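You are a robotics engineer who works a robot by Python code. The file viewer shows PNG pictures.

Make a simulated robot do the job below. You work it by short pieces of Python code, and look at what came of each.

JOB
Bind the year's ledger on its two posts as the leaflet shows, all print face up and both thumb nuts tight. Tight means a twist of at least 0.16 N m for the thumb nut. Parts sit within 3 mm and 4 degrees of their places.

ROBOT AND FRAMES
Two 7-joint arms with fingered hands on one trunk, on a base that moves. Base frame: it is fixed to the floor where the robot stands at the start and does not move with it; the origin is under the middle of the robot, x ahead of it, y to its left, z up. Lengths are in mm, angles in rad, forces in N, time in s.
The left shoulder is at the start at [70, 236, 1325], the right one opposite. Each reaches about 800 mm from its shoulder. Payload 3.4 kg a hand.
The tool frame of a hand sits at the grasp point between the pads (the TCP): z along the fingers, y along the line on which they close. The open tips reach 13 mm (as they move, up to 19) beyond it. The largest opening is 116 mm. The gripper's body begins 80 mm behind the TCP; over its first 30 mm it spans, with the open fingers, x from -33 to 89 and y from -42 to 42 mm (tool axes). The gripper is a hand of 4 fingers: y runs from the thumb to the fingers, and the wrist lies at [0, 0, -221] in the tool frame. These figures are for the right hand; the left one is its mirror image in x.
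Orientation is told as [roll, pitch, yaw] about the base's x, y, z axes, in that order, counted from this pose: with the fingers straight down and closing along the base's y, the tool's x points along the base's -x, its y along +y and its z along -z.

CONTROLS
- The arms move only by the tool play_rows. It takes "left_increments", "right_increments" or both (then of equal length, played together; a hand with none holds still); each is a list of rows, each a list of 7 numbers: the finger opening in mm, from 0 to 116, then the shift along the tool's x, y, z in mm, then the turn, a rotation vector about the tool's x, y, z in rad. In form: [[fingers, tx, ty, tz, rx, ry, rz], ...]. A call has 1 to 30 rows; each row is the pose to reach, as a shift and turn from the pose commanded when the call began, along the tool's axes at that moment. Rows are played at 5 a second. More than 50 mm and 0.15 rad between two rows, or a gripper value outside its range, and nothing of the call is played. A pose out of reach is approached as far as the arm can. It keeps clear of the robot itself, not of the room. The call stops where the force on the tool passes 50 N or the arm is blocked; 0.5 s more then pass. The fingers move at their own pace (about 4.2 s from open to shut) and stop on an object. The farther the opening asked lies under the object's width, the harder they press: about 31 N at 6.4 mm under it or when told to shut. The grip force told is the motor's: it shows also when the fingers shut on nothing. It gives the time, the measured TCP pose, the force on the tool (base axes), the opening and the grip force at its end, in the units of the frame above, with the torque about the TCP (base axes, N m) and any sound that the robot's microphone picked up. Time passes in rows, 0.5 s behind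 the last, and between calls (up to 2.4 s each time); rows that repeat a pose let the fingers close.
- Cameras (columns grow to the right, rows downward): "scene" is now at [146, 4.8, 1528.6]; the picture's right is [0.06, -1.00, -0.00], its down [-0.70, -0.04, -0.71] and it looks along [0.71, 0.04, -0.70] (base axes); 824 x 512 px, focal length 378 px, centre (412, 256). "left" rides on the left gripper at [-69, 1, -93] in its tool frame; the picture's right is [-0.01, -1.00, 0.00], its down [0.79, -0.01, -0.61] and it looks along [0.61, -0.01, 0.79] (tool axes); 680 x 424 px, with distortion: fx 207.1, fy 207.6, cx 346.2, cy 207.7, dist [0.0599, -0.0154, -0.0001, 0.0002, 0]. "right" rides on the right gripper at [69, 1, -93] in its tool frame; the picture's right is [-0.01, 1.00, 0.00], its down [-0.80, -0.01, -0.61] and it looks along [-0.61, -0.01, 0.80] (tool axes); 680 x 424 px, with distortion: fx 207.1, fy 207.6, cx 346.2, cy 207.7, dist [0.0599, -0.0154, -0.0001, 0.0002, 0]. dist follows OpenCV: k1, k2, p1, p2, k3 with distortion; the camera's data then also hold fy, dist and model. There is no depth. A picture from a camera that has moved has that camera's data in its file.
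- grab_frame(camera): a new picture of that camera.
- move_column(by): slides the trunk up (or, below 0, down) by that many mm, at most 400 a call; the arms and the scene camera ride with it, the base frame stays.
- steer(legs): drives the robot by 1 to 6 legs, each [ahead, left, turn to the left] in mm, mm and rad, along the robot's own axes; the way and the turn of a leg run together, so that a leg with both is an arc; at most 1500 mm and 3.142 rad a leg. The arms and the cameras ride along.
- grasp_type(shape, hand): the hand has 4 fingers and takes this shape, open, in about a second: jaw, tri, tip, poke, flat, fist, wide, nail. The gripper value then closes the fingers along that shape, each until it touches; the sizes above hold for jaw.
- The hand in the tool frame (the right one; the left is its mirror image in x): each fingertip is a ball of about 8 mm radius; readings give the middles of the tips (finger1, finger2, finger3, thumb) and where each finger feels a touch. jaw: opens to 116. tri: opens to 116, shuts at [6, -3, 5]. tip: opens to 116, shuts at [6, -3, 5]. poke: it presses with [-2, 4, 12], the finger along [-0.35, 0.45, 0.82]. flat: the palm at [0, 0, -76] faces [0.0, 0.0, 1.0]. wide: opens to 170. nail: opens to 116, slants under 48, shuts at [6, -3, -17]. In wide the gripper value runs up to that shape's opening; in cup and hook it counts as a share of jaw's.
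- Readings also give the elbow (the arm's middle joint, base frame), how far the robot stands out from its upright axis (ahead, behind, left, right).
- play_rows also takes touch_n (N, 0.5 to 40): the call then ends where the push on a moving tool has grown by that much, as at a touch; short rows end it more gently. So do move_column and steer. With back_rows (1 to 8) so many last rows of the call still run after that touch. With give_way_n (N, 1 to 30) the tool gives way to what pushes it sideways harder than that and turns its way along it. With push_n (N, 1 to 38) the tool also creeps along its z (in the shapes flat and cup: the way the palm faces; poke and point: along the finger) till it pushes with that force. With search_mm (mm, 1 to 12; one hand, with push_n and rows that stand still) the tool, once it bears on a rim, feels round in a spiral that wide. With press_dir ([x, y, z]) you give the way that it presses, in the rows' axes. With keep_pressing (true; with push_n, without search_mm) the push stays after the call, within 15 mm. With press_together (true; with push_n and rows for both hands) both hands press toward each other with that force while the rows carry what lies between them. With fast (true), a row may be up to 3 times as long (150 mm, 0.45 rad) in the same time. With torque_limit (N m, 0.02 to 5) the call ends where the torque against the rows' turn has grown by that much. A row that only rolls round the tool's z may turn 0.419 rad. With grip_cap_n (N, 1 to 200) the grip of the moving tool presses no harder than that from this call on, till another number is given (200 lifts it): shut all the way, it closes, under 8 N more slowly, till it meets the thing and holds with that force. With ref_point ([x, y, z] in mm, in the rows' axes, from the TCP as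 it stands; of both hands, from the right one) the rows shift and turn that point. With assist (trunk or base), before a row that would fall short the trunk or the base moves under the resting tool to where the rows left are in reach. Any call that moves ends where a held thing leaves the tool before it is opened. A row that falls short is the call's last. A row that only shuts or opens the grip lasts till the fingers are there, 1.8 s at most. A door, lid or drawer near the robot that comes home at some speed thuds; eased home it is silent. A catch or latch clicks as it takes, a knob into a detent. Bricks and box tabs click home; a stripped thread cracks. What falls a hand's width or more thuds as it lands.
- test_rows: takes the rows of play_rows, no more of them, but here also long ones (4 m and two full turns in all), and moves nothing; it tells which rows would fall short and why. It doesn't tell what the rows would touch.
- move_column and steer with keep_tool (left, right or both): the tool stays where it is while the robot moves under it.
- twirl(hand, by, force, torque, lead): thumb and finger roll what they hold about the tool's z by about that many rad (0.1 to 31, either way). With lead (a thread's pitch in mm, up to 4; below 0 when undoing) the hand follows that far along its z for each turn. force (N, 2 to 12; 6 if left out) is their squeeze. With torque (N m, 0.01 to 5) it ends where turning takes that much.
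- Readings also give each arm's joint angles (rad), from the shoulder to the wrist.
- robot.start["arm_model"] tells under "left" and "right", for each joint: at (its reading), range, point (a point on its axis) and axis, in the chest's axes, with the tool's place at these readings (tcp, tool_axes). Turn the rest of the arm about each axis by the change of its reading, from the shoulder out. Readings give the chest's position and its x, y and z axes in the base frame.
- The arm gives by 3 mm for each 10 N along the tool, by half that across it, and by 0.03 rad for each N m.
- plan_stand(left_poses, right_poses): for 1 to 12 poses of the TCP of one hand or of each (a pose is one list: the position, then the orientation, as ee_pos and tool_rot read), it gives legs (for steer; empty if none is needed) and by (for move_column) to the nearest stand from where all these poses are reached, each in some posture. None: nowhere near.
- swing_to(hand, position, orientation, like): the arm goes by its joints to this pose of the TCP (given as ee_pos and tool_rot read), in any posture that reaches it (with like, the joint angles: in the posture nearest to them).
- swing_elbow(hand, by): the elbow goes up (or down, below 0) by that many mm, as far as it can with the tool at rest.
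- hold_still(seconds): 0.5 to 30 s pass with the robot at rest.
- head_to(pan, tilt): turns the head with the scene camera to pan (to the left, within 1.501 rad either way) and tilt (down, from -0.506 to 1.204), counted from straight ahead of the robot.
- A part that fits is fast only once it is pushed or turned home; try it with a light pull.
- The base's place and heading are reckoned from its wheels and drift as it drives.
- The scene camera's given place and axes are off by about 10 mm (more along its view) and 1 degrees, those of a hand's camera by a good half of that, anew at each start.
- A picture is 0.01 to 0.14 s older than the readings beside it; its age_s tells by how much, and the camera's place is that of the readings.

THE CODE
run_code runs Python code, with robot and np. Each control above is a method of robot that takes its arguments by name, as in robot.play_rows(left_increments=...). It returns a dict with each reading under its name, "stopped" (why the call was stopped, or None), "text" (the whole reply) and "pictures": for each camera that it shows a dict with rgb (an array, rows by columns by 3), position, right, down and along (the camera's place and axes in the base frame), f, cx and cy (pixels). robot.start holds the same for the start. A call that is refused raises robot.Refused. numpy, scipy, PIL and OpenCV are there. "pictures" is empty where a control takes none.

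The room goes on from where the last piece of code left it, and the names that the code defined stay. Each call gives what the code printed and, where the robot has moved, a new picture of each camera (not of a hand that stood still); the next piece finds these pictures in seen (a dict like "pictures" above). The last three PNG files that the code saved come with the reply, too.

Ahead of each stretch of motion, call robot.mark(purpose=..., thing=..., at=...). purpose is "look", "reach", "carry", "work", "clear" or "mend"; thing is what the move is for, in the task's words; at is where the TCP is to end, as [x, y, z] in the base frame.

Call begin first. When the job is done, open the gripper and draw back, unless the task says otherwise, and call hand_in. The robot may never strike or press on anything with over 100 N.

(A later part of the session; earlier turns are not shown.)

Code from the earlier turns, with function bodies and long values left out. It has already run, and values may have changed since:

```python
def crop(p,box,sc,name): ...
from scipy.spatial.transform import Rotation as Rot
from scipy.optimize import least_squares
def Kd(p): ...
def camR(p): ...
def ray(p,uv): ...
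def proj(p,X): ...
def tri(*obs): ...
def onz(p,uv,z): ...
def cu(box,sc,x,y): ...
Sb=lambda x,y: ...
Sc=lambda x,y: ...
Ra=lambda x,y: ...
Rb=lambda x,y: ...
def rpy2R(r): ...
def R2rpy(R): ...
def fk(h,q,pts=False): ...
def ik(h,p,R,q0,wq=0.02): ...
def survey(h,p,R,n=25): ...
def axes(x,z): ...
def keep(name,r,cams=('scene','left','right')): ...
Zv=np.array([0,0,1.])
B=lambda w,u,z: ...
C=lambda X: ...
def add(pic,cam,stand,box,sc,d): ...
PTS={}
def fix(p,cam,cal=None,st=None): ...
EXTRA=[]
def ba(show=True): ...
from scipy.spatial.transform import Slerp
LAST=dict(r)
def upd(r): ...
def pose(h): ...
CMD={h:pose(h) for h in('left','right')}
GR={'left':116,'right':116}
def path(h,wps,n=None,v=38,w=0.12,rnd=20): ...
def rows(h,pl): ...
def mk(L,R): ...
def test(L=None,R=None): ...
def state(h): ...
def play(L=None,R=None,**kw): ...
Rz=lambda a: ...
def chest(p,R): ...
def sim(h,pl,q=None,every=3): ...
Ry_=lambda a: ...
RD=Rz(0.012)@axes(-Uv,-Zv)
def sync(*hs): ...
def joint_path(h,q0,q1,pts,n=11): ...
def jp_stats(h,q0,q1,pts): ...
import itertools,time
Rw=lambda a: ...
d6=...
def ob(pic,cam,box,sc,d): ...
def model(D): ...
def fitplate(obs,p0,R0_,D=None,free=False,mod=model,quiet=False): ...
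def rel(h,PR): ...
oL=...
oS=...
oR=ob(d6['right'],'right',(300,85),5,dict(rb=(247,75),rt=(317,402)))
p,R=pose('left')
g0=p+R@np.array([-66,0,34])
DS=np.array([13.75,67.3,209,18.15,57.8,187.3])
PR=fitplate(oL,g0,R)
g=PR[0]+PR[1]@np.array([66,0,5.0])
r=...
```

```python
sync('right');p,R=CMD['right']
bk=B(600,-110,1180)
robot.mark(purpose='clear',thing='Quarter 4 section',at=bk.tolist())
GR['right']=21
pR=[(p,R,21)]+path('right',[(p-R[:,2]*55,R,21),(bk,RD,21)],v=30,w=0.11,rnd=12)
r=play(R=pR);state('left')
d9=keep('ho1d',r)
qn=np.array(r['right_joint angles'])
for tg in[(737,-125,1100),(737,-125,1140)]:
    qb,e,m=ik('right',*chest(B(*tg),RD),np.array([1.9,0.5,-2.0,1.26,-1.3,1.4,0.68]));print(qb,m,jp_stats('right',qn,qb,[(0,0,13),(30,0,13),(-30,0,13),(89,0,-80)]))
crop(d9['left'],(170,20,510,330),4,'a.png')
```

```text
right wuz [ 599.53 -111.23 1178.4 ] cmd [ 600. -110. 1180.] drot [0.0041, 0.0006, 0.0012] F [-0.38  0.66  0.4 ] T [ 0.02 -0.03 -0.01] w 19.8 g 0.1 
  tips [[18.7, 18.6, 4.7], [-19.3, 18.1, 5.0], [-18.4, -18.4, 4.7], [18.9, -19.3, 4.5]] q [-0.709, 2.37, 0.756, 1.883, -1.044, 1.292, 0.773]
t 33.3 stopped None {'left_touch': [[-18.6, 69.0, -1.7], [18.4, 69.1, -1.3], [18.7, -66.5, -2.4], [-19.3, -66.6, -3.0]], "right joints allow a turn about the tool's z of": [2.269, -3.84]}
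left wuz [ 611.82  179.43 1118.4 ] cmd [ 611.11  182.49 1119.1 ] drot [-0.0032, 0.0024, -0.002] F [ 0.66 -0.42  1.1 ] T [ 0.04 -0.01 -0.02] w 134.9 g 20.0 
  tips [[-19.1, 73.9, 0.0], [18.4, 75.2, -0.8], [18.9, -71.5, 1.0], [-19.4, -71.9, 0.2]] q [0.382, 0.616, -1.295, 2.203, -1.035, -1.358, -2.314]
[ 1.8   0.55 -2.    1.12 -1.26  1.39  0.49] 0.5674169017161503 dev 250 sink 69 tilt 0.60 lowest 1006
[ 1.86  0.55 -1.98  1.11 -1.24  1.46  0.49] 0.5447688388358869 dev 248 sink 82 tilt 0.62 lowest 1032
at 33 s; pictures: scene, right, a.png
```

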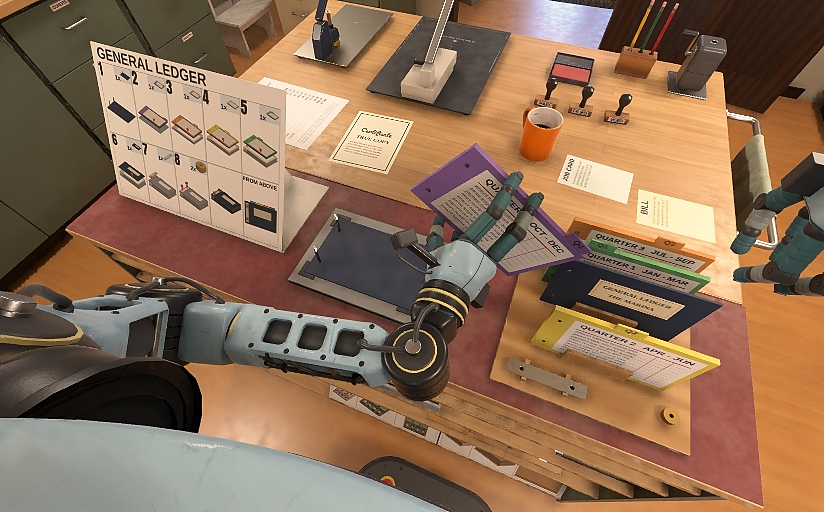

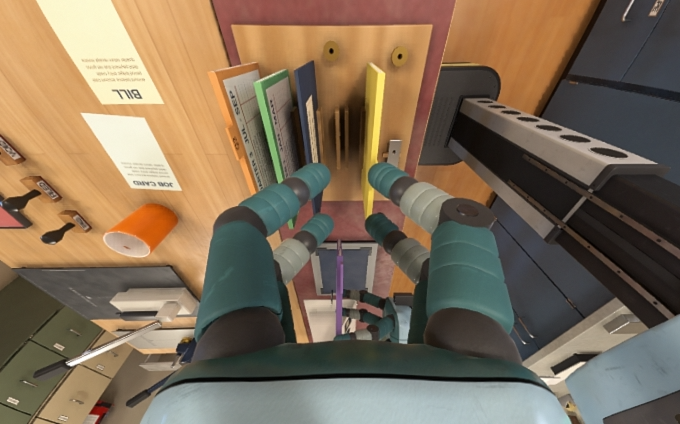

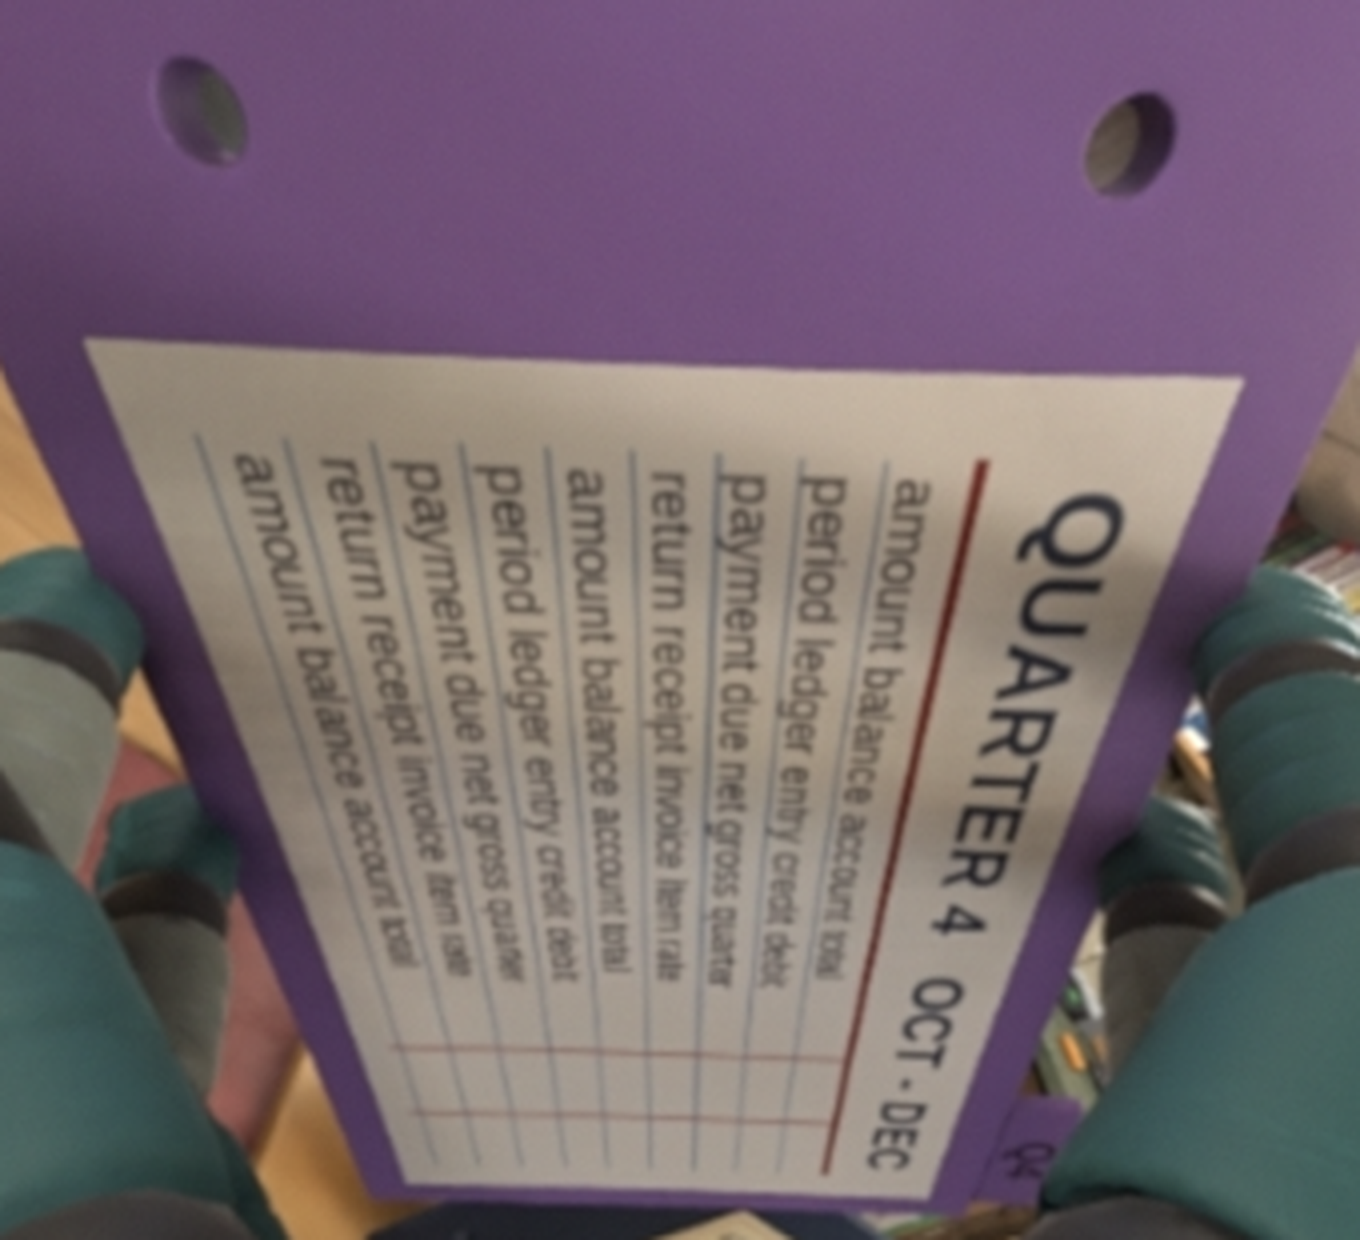

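```python
oL=ob(d9['left'],'left',(170,20),4,dict(hb=(202,111),ht=(1131,144),rb=(369,1198),lb=(83,338),lt=(1245,378),lrb=(406,1184),lrt=(930,1198)))
p,R=pose('left');PR=fitplate(oL,p+R@np.array([-66,0,-5]),R);print(rel('left',PR))
def inhand(PR,h='left'):
    p,R=pose(h);return R.T@(PR[0]-p),R.T@PR[1]
IH=inhand(PR)
def tool_for(IH,org,Rp):
    R=Rp@IH[1].T;return org-R@IH[0],R
def postframe(a,b):
    y=a-b;y[2]=0;y/=np.linalg.norm(y);return (a+b)/2,np.array([np.cross(y,-Zv),y,-Zv]).T
PM,PRt=postframe(PTS['p1t'].copy(),PTS['p2t'].copy());print(C(PM),C(PRt[:,0]))
hv,Rh=tool_for(IH,PM+Zv*18+PRt[:,1]*(-6),PRt);print(C(hv))
sync('left');GR['left']=120
mid=Slerp([0,1],Rot.from_matrix([CMD['left'][1],Rh]))
pL=path('left',[(B(612,290,1090),mid(.5).as_matrix(),120),(hv+Zv*35,Rh,120),(hv,Rh,120)],v=26,w=0.11,rnd=14)
t=robot.test_rows(**mk(pL,None))['text'];print(len(pL),t);sim('left',pL,every=4)
M=model(DS)
for p,R,_ in pL[::2]: print([C(p+R@(IH[0]+IH[1]@np.array(M[k]))).round().tolist() for k in('sb','st','rb','rt')])
```

```text
rms 0.25 max 0.55 
(array([-66.11,  -0.21,  -0.96]), [0.0114, 0.0125, 0.0081])
[603.63 454.98 946.23] [ 0.01 -1.    0.  ]
[610.9  388.99 962.44]
19 every row is in reach
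left fingertips at the last pose, as now bent (base frame): [[581.0, 341.0, 964.0], [577.0, 303.0, 965.0], [723.0, 289.0, 962.0], [727.0, 326.0, 963.0]]
3 [ 0.36  0.66 -1.11  2.35 -0.62 -1.49 -2.42] e0.0 m0.16 [ 161.  383. -212.]
7 [ 0.36  0.69 -0.79  2.41 -0.03 -1.69 -2.5 ] e0.0 m0.10 [ 166.  394. -202.]
11 [ 0.36  0.67 -0.51  2.23  0.42 -1.82 -2.56] e0.0 m0.19 [ 170.  394. -200.]
15 [ 0.43  0.62 -0.38  1.86  0.71 -1.93 -2.65] e0.0 m0.07 [ 186.  386. -197.]
18 [ 0.4   0.6  -0.39  1.71  0.71 -1.86 -2.7 ] e0.0 m0.15 [ 183.  382. -202.]
[[612.0, 289.0, 1109.0], [612.0, 210.0, 1218.0], [606.0, 120.0, 987.0], [607.0, 41.0, 1095.0]]
[[604.0, 313.0, 1098.0], [628.0, 241.0, 1209.0], [589.0, 137.0, 986.0], [612.0, 64.0, 1097.0]]
[[594.0, 339.0, 1087.0], [644.0, 276.0, 1195.0], [571.0, 155.0, 990.0], [620.0, 92.0, 1099.0]]
[[584.0, 364.0, 1078.0], [658.0, 312.0, 1178.0], [556.0, 173.0, 998.0], [630.0, 120.0, 1098.0]]
[[574.0, 388.0, 1068.0], [669.0, 347.0, 1155.0], [545.0, 190.0, 1006.0], [640.0, 150.0, 1093.0]]
[[564.0, 409.0, 1049.0], [676.0, 380.0, 1117.0], [539.0, 206.0, 1004.0], [651.0, 177.0, 1073.0]]
[[555.0, 430.0, 1030.0], [680.0, 412.0, 1077.0], [537.0, 223.0, 1002.0], [661.0, 206.0, 1049.0]]
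[[547.0, 450.0, 1013.0], [680.0, 443.0, 1036.0], [539.0, 241.0, 1001.0], [672.0, 235.0, 1024.0]]
[[542.0, 466.0, 992.0], [677.0, 468.0, 992.0], [545.0, 257.0, 992.0], [680.0, 259.0, 992.0]]
[[542.0, 468.0, 964.0], [677.0, 470.0, 964.0], [545.0, 259.0, 964.0], [680.0, 261.0, 964.0]]
at 33 s; pictures: scene
```

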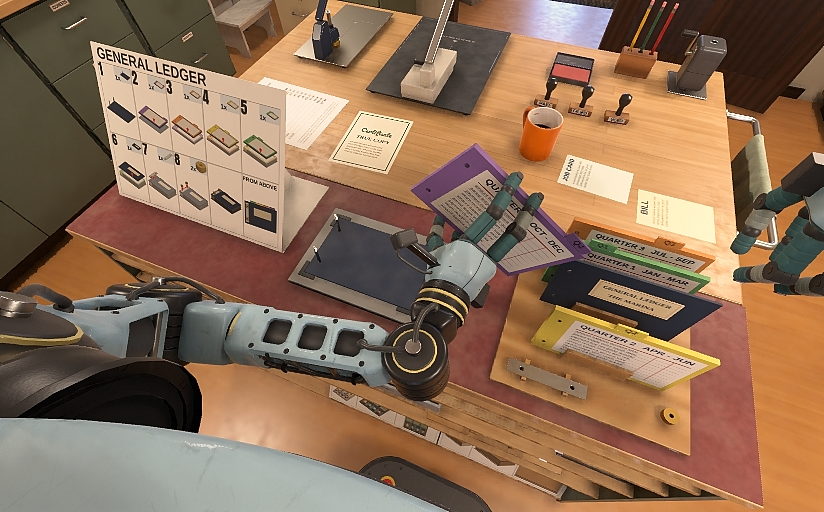

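```python
robot.mark(purpose='carry',thing='Quarter 4 section',at=hv.tolist())
r=play(L=pL)
d10=keep('hover1',r)
crop(d10['left'],(190,20,490,130),5,'a.png')
crop(d10['scene'],(270,170,470,330),7,'b.png')
crop(d9['scene'],(270,170,470,330),7,'c.png')
```

```text
left wuz [610.88 391.04 965.1 ] cmd [610.9  388.99 962.44] drot [0.0046, 0.0012, -0.0003] F [ 0.64 -0.33 -0.4 ] T [ 0.02 -0.07 -0.02] w 134.8 g 20.3 
  tips [[-19.1, 73.9, 0.0], [18.4, 75.2, -0.8], [18.9, -71.5, 1.0], [-19.4, -71.9, 0.2]] q [0.564, 0.824, -0.686, 1.737, 0.96, -1.707, -2.539]
t 38.1 stopped None {'left_touch': [[-19.6, 69.6, -1.7], [18.7, 68.5, -2.2], [18.7, -65.5, -3.2], [-18.6, -66.2, -2.4]], "left joints allow a turn about the tool's z of": [0.524, -5.934]}
at 38 s; pictures: scene, left, a.png, b.png, c.png
```

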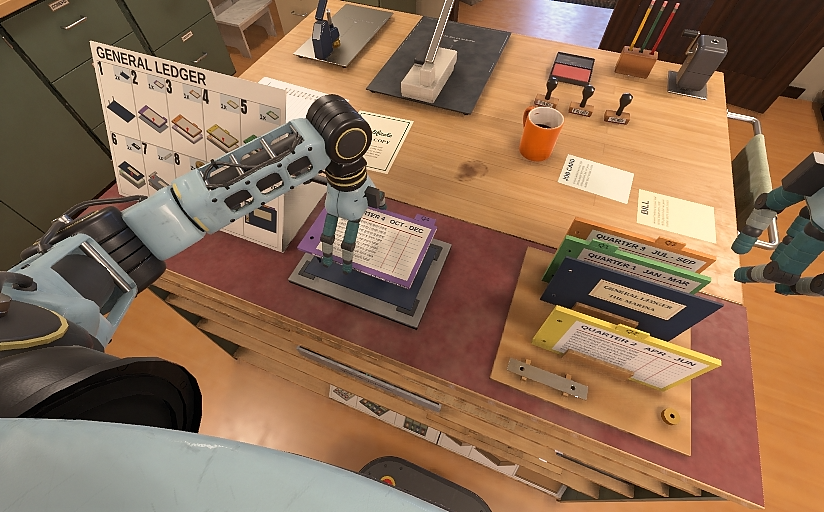

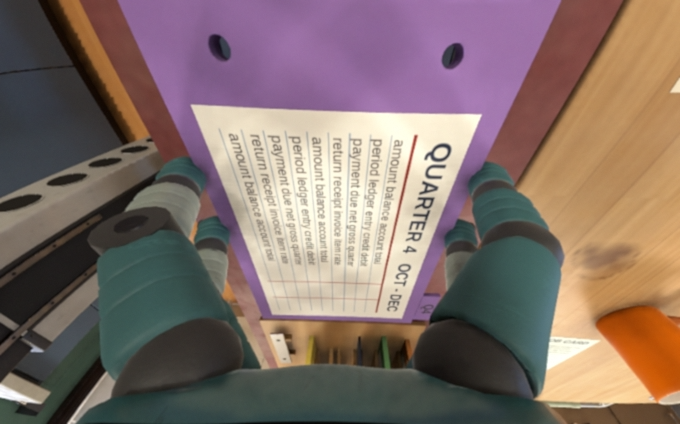

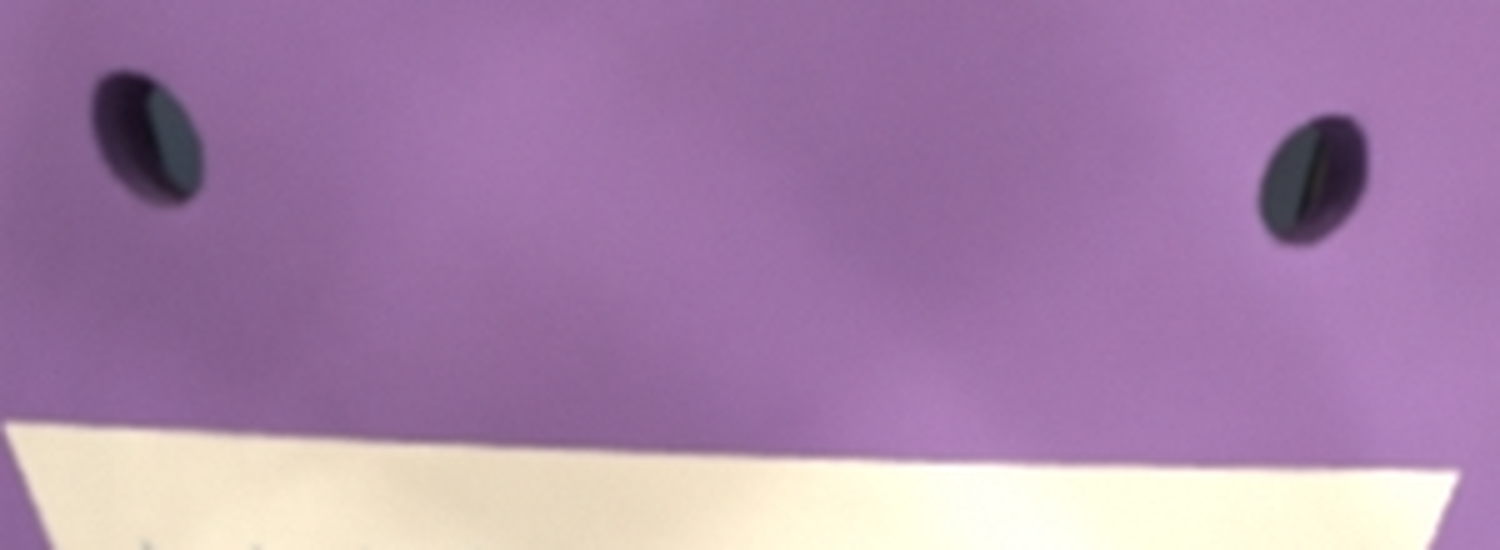

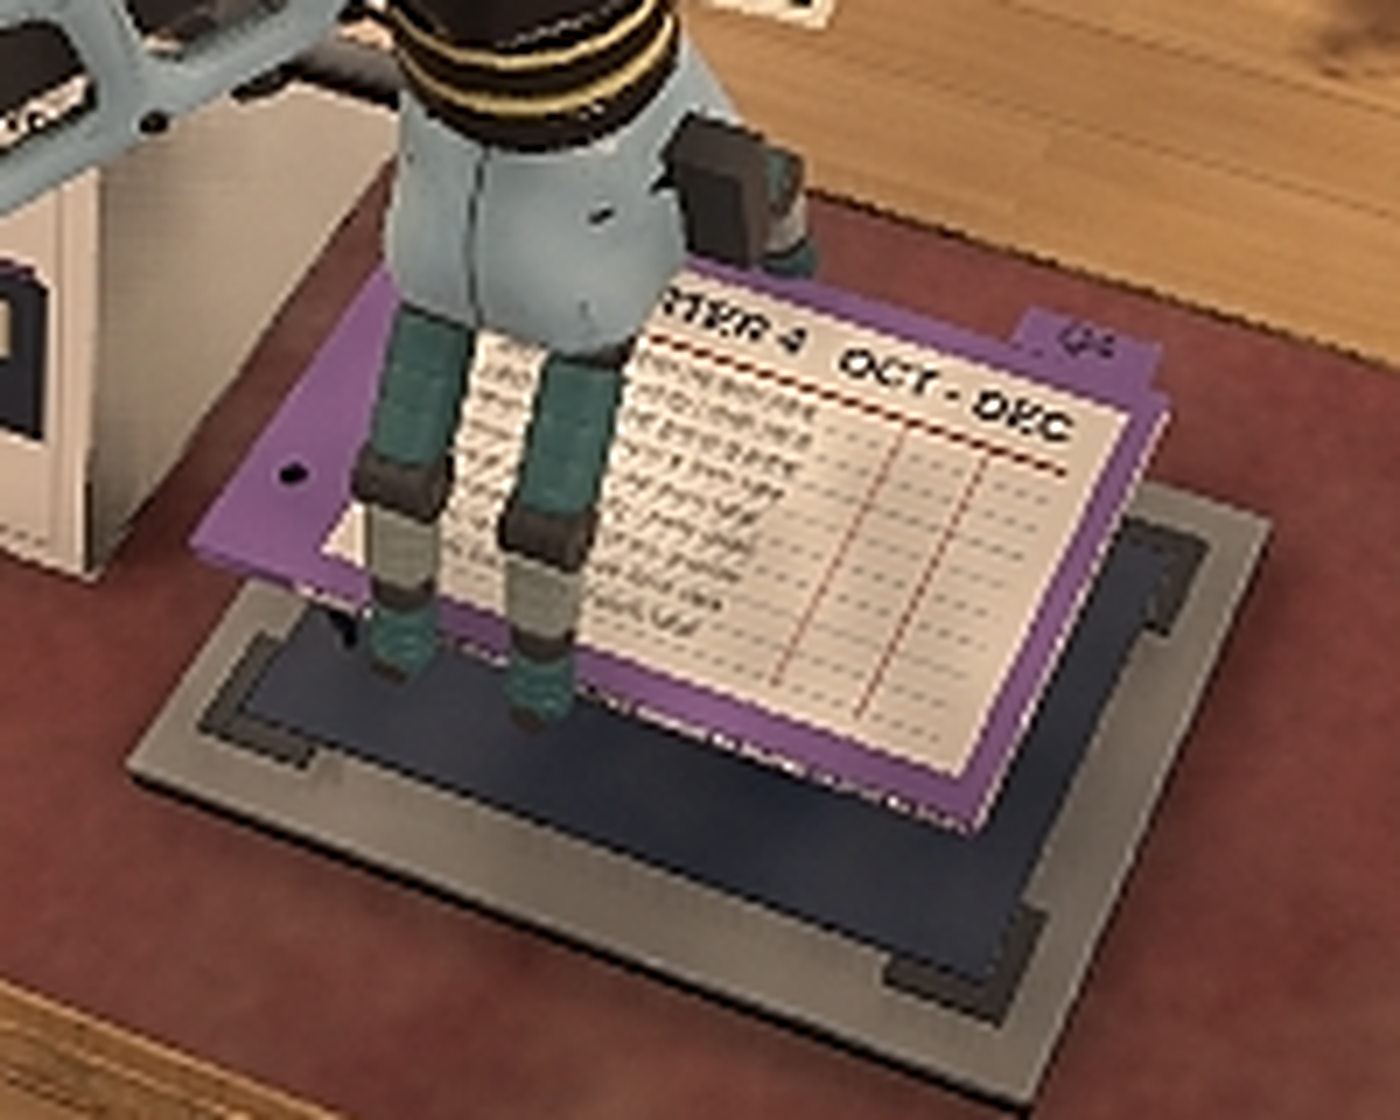

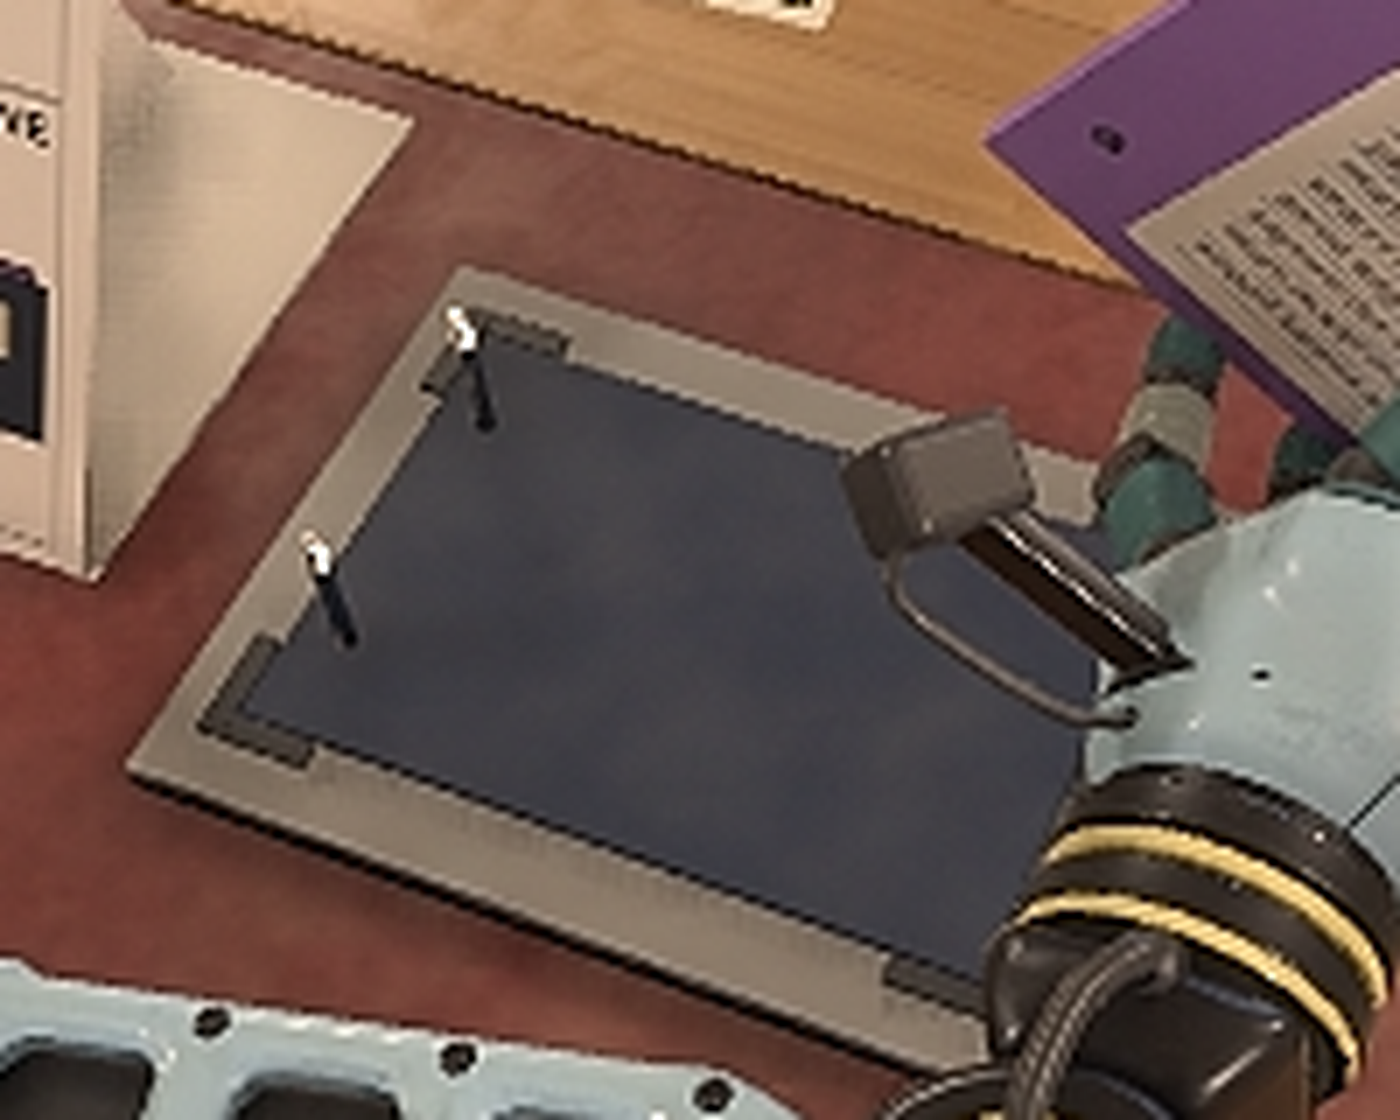

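```python
add(d9['scene'],'scene',1,(270,170),7,dict(jFL=(127,764),jBL=(460,265),p1b=(348,637),p1t=(309,538),p2b=(486,423),p2t=(454,313),cFL=(198,723)))
add(d10['scene'],'scene',1,(270,170),7,dict(jFL=(128,763),jFR=(1029,1101),jBR=(1273,520),cBR=(1209,539),cFR=(1001,1020),cFL=(198,721),A_hb=(292,474),A_lb=(321,549),A_lrb=(958,779),A_lrt=(1131,415),A_rb=(974,817)))
add(d10['left'],'left',1,(170,20),4,dict(A_hb=(199,111),A_lb=(83,337),A_lrb=(406,1184),A_lrt=(930,1198),A_rb=(369,1198)))
add(d6['left'],'left',1,(185,5),4.5,dict(B_hb=(349,232),B_ht=(1055,238),B_sb=(53,58),B_st=(1360,61),B_rb=(428,1238),B_lb=(242,409),B_lt=(1166,424)))
add(d6['scene'],'scene',1,(400,135),7,dict(B_hb=(188,404),B_ht=(454,227),B_sb=(61,409),B_st=(503,92),B_rb=(752,998),B_lb=(202,493),B_lt=(600,257)))
add(d6['right'],'right',1,(300,85),5,dict(B_rb=(247,75),jFR=(529,101)))
Mm={k:np.array(v,float) for k,v in model(DS).items()}
def ex(cal,X):
    o=[(np.linalg.norm(X[a]-X[b])-80)/0.1 for a,b in(('p1b','p2b'),('barL','barR'),('B_hb','B_ht'))]
    ks=['hb','lb','lrb','lrt','rb']
    o+=[(np.linalg.norm(X['A_'+a]-X['A_'+b])-np.linalg.norm(Mm[a]-Mm[b]))/0.5 for a,b in itertools.combinations(ks,2)]
    return np.array(o)
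EXTRA[:]=[ex]
crop(d10['left'],(250,310,430,375),8,'a.png')
crop(d10['right'],(195,10,445,350),4,'b.png')
ba(['p1t','p2t','p1b','A_hb','A_rb','A_lrt','jFL','jFR','oTR','oTL'])
p,R=pose('left');print([C(p+R@(IH[0]+IH[1]@Mm[k])) for k in('hb','rb','lrt')])
```

```text
scene [ -1.96   3.9    4.99  -5.74 -12.51 -10.4 ] +- [1.26 1.19 0.93 1.9  1.81 1.48]
left [  3.53  -0.37   0.2   -0.1    0.58 -10.03] +- [0.78 0.74 0.55 2.1  1.97 1.38]
right [-2.44 -2.55 -8.9  -6.27  2.47  0.22] +- [0.51 0.67 0.75 1.24 1.43 1.47]
stand 0 [ 0.65  1.17 -3.43]
scene 0 25 rms 0.44 [('oTR', [0.3, -1.6]), ('p1t', [-1.6, -0.9])]
right 0 20 rms 0.24 []
scene 1 34 rms 0.22 []
right 1 27 rms 0.21 []
left 1 15 rms 0.18 []
right 1 18 rms 0.22 []
left 1 12 rms 0.19 []
scene 1 17 rms 0.19 []
scene 1 7 rms 0.12 []
scene 1 11 rms 0.24 []
left 1 5 rms 0.10 []
left 1 7 rms 0.09 []
scene 1 7 rms 0.17 []
right 1 2 rms 0.24 []
A_hb [568.15 456.46 968.34] [0.74 0.68 1.  ]
A_lrt [668.1  270.15 965.5 ] [0.75 0.73 0.74]
A_rb [543.18 261.05 965.75] [0.75 0.74 0.73]
jFL [509.7  492.97 891.7 ] [0.77 1.33 1.1 ]
jFR [513.04 234.4  891.73] [0.5  0.77 1.08]
oTL [ 731.61   47.92 1022.48] [0.88 0.7  0.87]
oTR [ 734.43 -161.67 1022.47] [0.77 0.65 0.88]
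p1b [564.45 455.66 896.82] [0.78 1.21 1.19]
p1t [564.48 455.64 945.47] [0.78 1.21 1.13]
p2t [644.39 456.93 945.47] [0.81 1.15 1.13]
[array([569.64, 456.55, 967.25]), array([545.1 , 260.93, 966.42]), array([670.08, 270.65, 966.4 ])]
at 38 s; pictures: a.png, b.png
```

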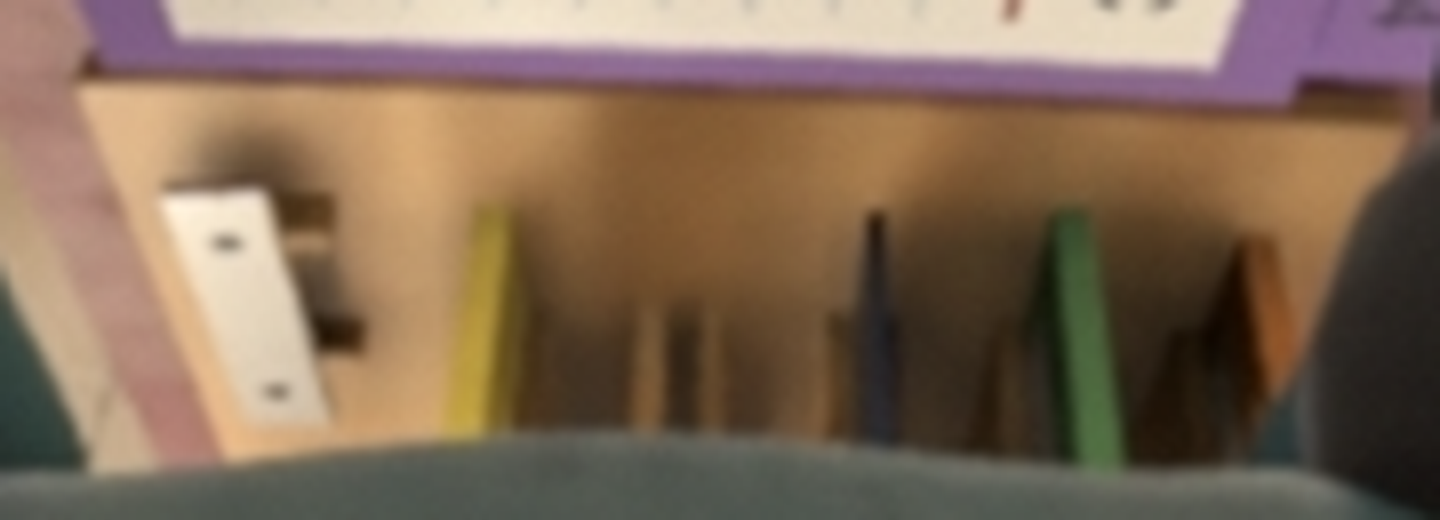

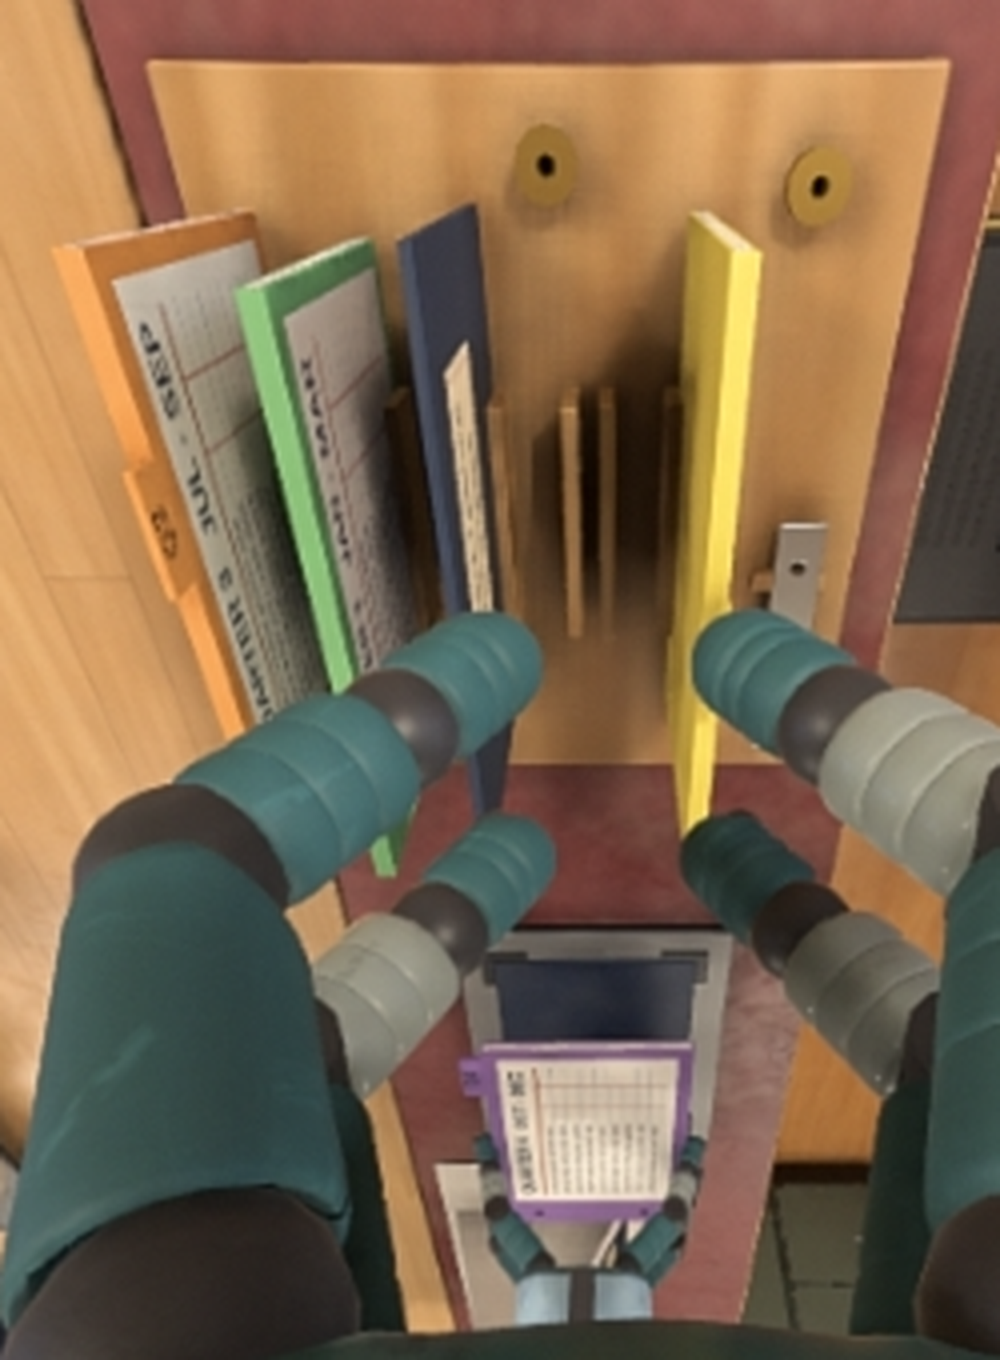

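```python
add(d10['left'],'left',1,(250,310),8,dict(boardFL=(75,82),barL=(226,242),barR=(275,391),boardBL=(1410,123)))
add(d10['right'],'right',1,(195,10),4,dict(boardBR=(147,61),boardFR=(950,61),nut2=(546,165),nut1=(819,186),barR=(798,568),yTR=(761,253),gTR=(262,287),nTR=(410,241),oTR=(78,246),jFR=(732,936),A_hb=(643,1212),A_lrb=(675,1061),A_lrt=(497,1060),A_lb=(668,1199)))
ba(['p1t','p2t','p1b','A_hb','A_rb','A_lrt','jFL','jFR','oTR','oTL'])
oL=[(d10['left'],c,k,uv) for _,c,k,uv in oL]
p,R=pose('left');PR=fitplate(oL,p+R@np.array([-66,0,-5]),R);print(rel('left',PR));IH=inhand(PR)
print([C(p+R@(IH[0]+IH[1]@Mm[k])) for k in('hb','ht','rb','lrt')])
```

```text
scene [ -1.98   4.4    4.84  -4.8  -12.28 -10.62] +- [1.16 1.13 0.85 1.78 1.74 1.36]
left [ 3.74 -0.15  0.36  0.72  0.68 -9.67] +- [0.66 0.63 0.48 1.69 1.65 1.26]
right [-2.45 -2.5  -9.14 -6.56  2.75 -0.52] +- [0.49 0.57 0.68 1.1  1.29 1.35]
stand 0 [ 0.75  1.44 -3.95]
scene 0 25 rms 0.44 [('oTR', [0.2, -1.7]), ('p1t', [-1.6, -0.9])]
right 0 20 rms 0.24 []
scene 1 34 rms 0.22 []
right 1 27 rms 0.22 []
left 1 15 rms 0.19 []
right 1 18 rms 0.21 []
left 1 12 rms 0.21 []
scene 1 17 rms 0.21 []
scene 1 7 rms 0.12 []
scene 1 11 rms 0.25 []
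left 1 9 rms 0.17 []
left 1 7 rms 0.09 []
scene 1 7 rms 0.17 []
right 1 2 rms 0.22 []
right 1 14 rms 0.24 []
A_hb [568.43 456.31 968.19] [0.64 0.58 0.82]
A_lrt [668.29 269.96 965.19] [0.51 0.65 0.61]
A_rb [543.4  260.93 965.42] [0.52 0.62 0.6 ]
jFL [509.73 492.62 892.1 ] [0.7  0.89 0.73]
jFR [513.09 234.24 892.13] [0.46 0.56 0.7 ]
oTL [ 731.68   47.86 1022.74] [0.81 0.67 0.59]
oTR [ 734.68 -161.69 1022.71] [0.67 0.55 0.59]
p1b [564.43 455.33 897.27] [0.66 0.83 0.87]
p1t [564.46 455.31 945.87] [0.65 0.83 0.87]
p2t [644.37 456.66 945.86] [0.69 0.85 0.87]
rms 0.25 max 0.55 
(array([-65.68,   1.35,  -0.28]), [0.0113, 0.0121, 0.0076])
[array([568.08, 456.07, 966.58]), array([648.07, 457.25, 966.44]), array([543.64, 260.45, 965.69]), array([668.61, 270.23, 965.66])]
at 38 s; pictures: none, as the robot has not moved
```

```python
PM,PRt=postframe(PTS['p1t'].copy(),PTS['p2t'].copy())
sync('left')
def at(h): # print face h above the post tips
    p,R=tool_for(IH,PM+Zv*h,PRt);return p,R,GR['left']
robot.mark(purpose='carry',thing='Quarter 4 section',at=at(-41)[0].tolist())
r=play(L=[at(h) for h in(18,14,11,9,7,5,3,1,-1,-3)],touch_n=3)
d11=keep('ins1',r)
crop(d11['left'],(190,20,490,130),5,'a.png')
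```

```text
left wuz [606.42 388.79 941.6 ] cmd [607.37 390.37 941.78] drot [-0.001, 0.0018, -0.0032] F [ 0.35  0.45 -0.2 ] T [0.03 0.03 0.04] w 134.3 g 20.3 
  tips [[-19.1, 73.9, 0.0], [18.8, 73.7, -0.1], [18.9, -71.5, 1.0], [-19.4, -71.9, 0.2]] q [0.529, 0.817, -0.703, 1.712, 0.935, -1.646, -2.546]
t 40.5 stopped None {'left_touch': [[-19.5, 68.5, -1.5], [20.0, 69.4, -0.2], [19.1, -66.0, -2.8], [-19.4, -65.7, -3.4]], "left joints allow a turn about the tool's z of": [0.524, -5.411]}
at 41 s; pictures: scene, left, a.png
```

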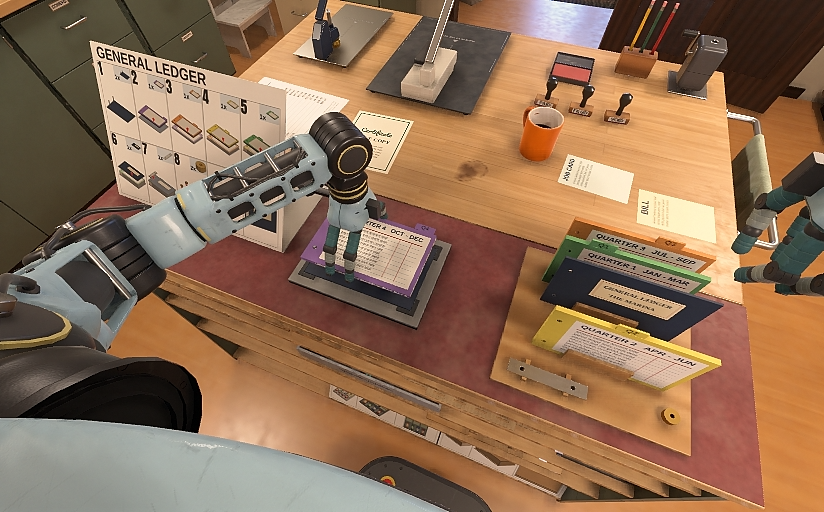

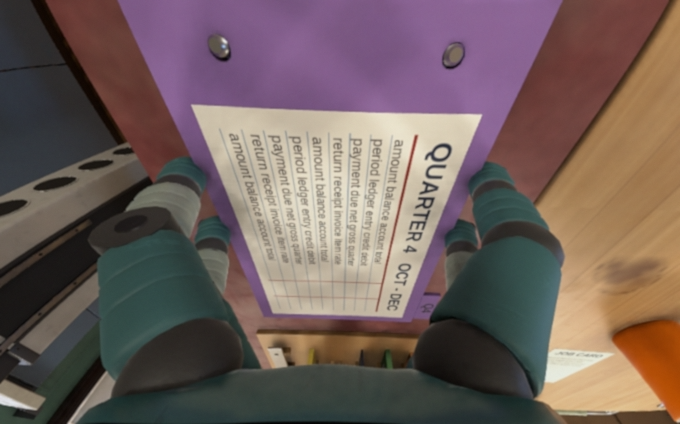

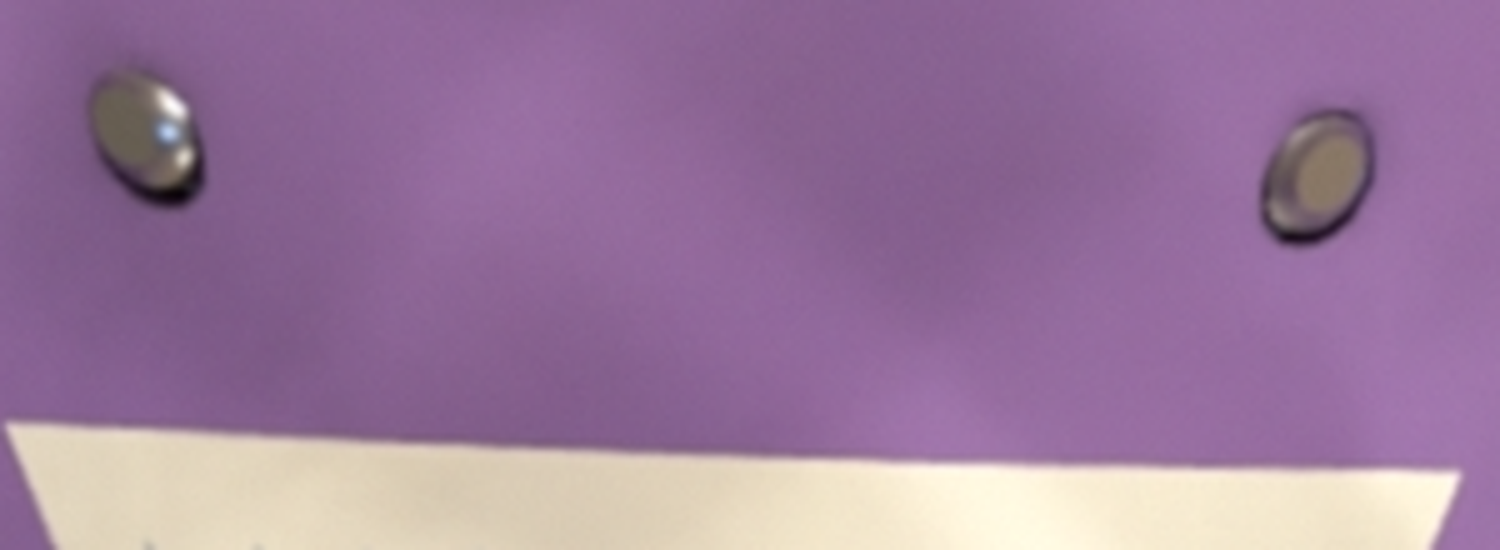

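```python
def posts_from(pic,a,b):
    pf=fix(pic,'left')
    z=least_squares(lambda z:np.linalg.norm(onz(pf,a,z[0])-onz(pf,b,z[0]))-80,[945]).x[0]
    return onz(pf,a,z),onz(pf,b,z)
pa,pb=posts_from(d11['left'],cu((190,20),5,126,128),cu((190,20),5,1330,176));print(C(pa),C(pb))
r=play(L=[at(h) for h in(-8,-13,-18,-23,-28,-32,-35,-37,-38.5,-40,-41.5)],touch_n=3)
d12=keep('down1',r)
crop(d12['left'],(170,10,510,330),4,'a.png')
crop(d12['scene'],(270,170,470,330),7,'b.png')
```

```text
[565.24 454.68 944.76] [645.24 455.59 944.76]
left wuz [607.11 386.36 903.  ] cmd [607.37 390.37 903.28] drot [-0.003, 0.002, -0.0012] F [-1.15  0.36 -0.1 ] T [0.01 0.04 0.03] w 134.3 g 20.0 
  tips [[-19.1, 73.9, 0.0], [18.8, 73.7, -0.1], [18.9, -71.5, 1.0], [-19.4, -71.9, 0.2]] q [0.501, 0.78, -0.74, 1.627, 0.892, -1.557, -2.573]
t 43.2 stopped None {'left_touch': [[-19.1, 68.3, -0.9], [19.3, 69.5, -1.1], [18.6, -65.2, -3.2], [-19.1, -66.1, -2.6]], "left joints allow a turn about the tool's z of": [0.524, -5.411]}
at 43 s; pictures: scene, left, a.png, b.png
```

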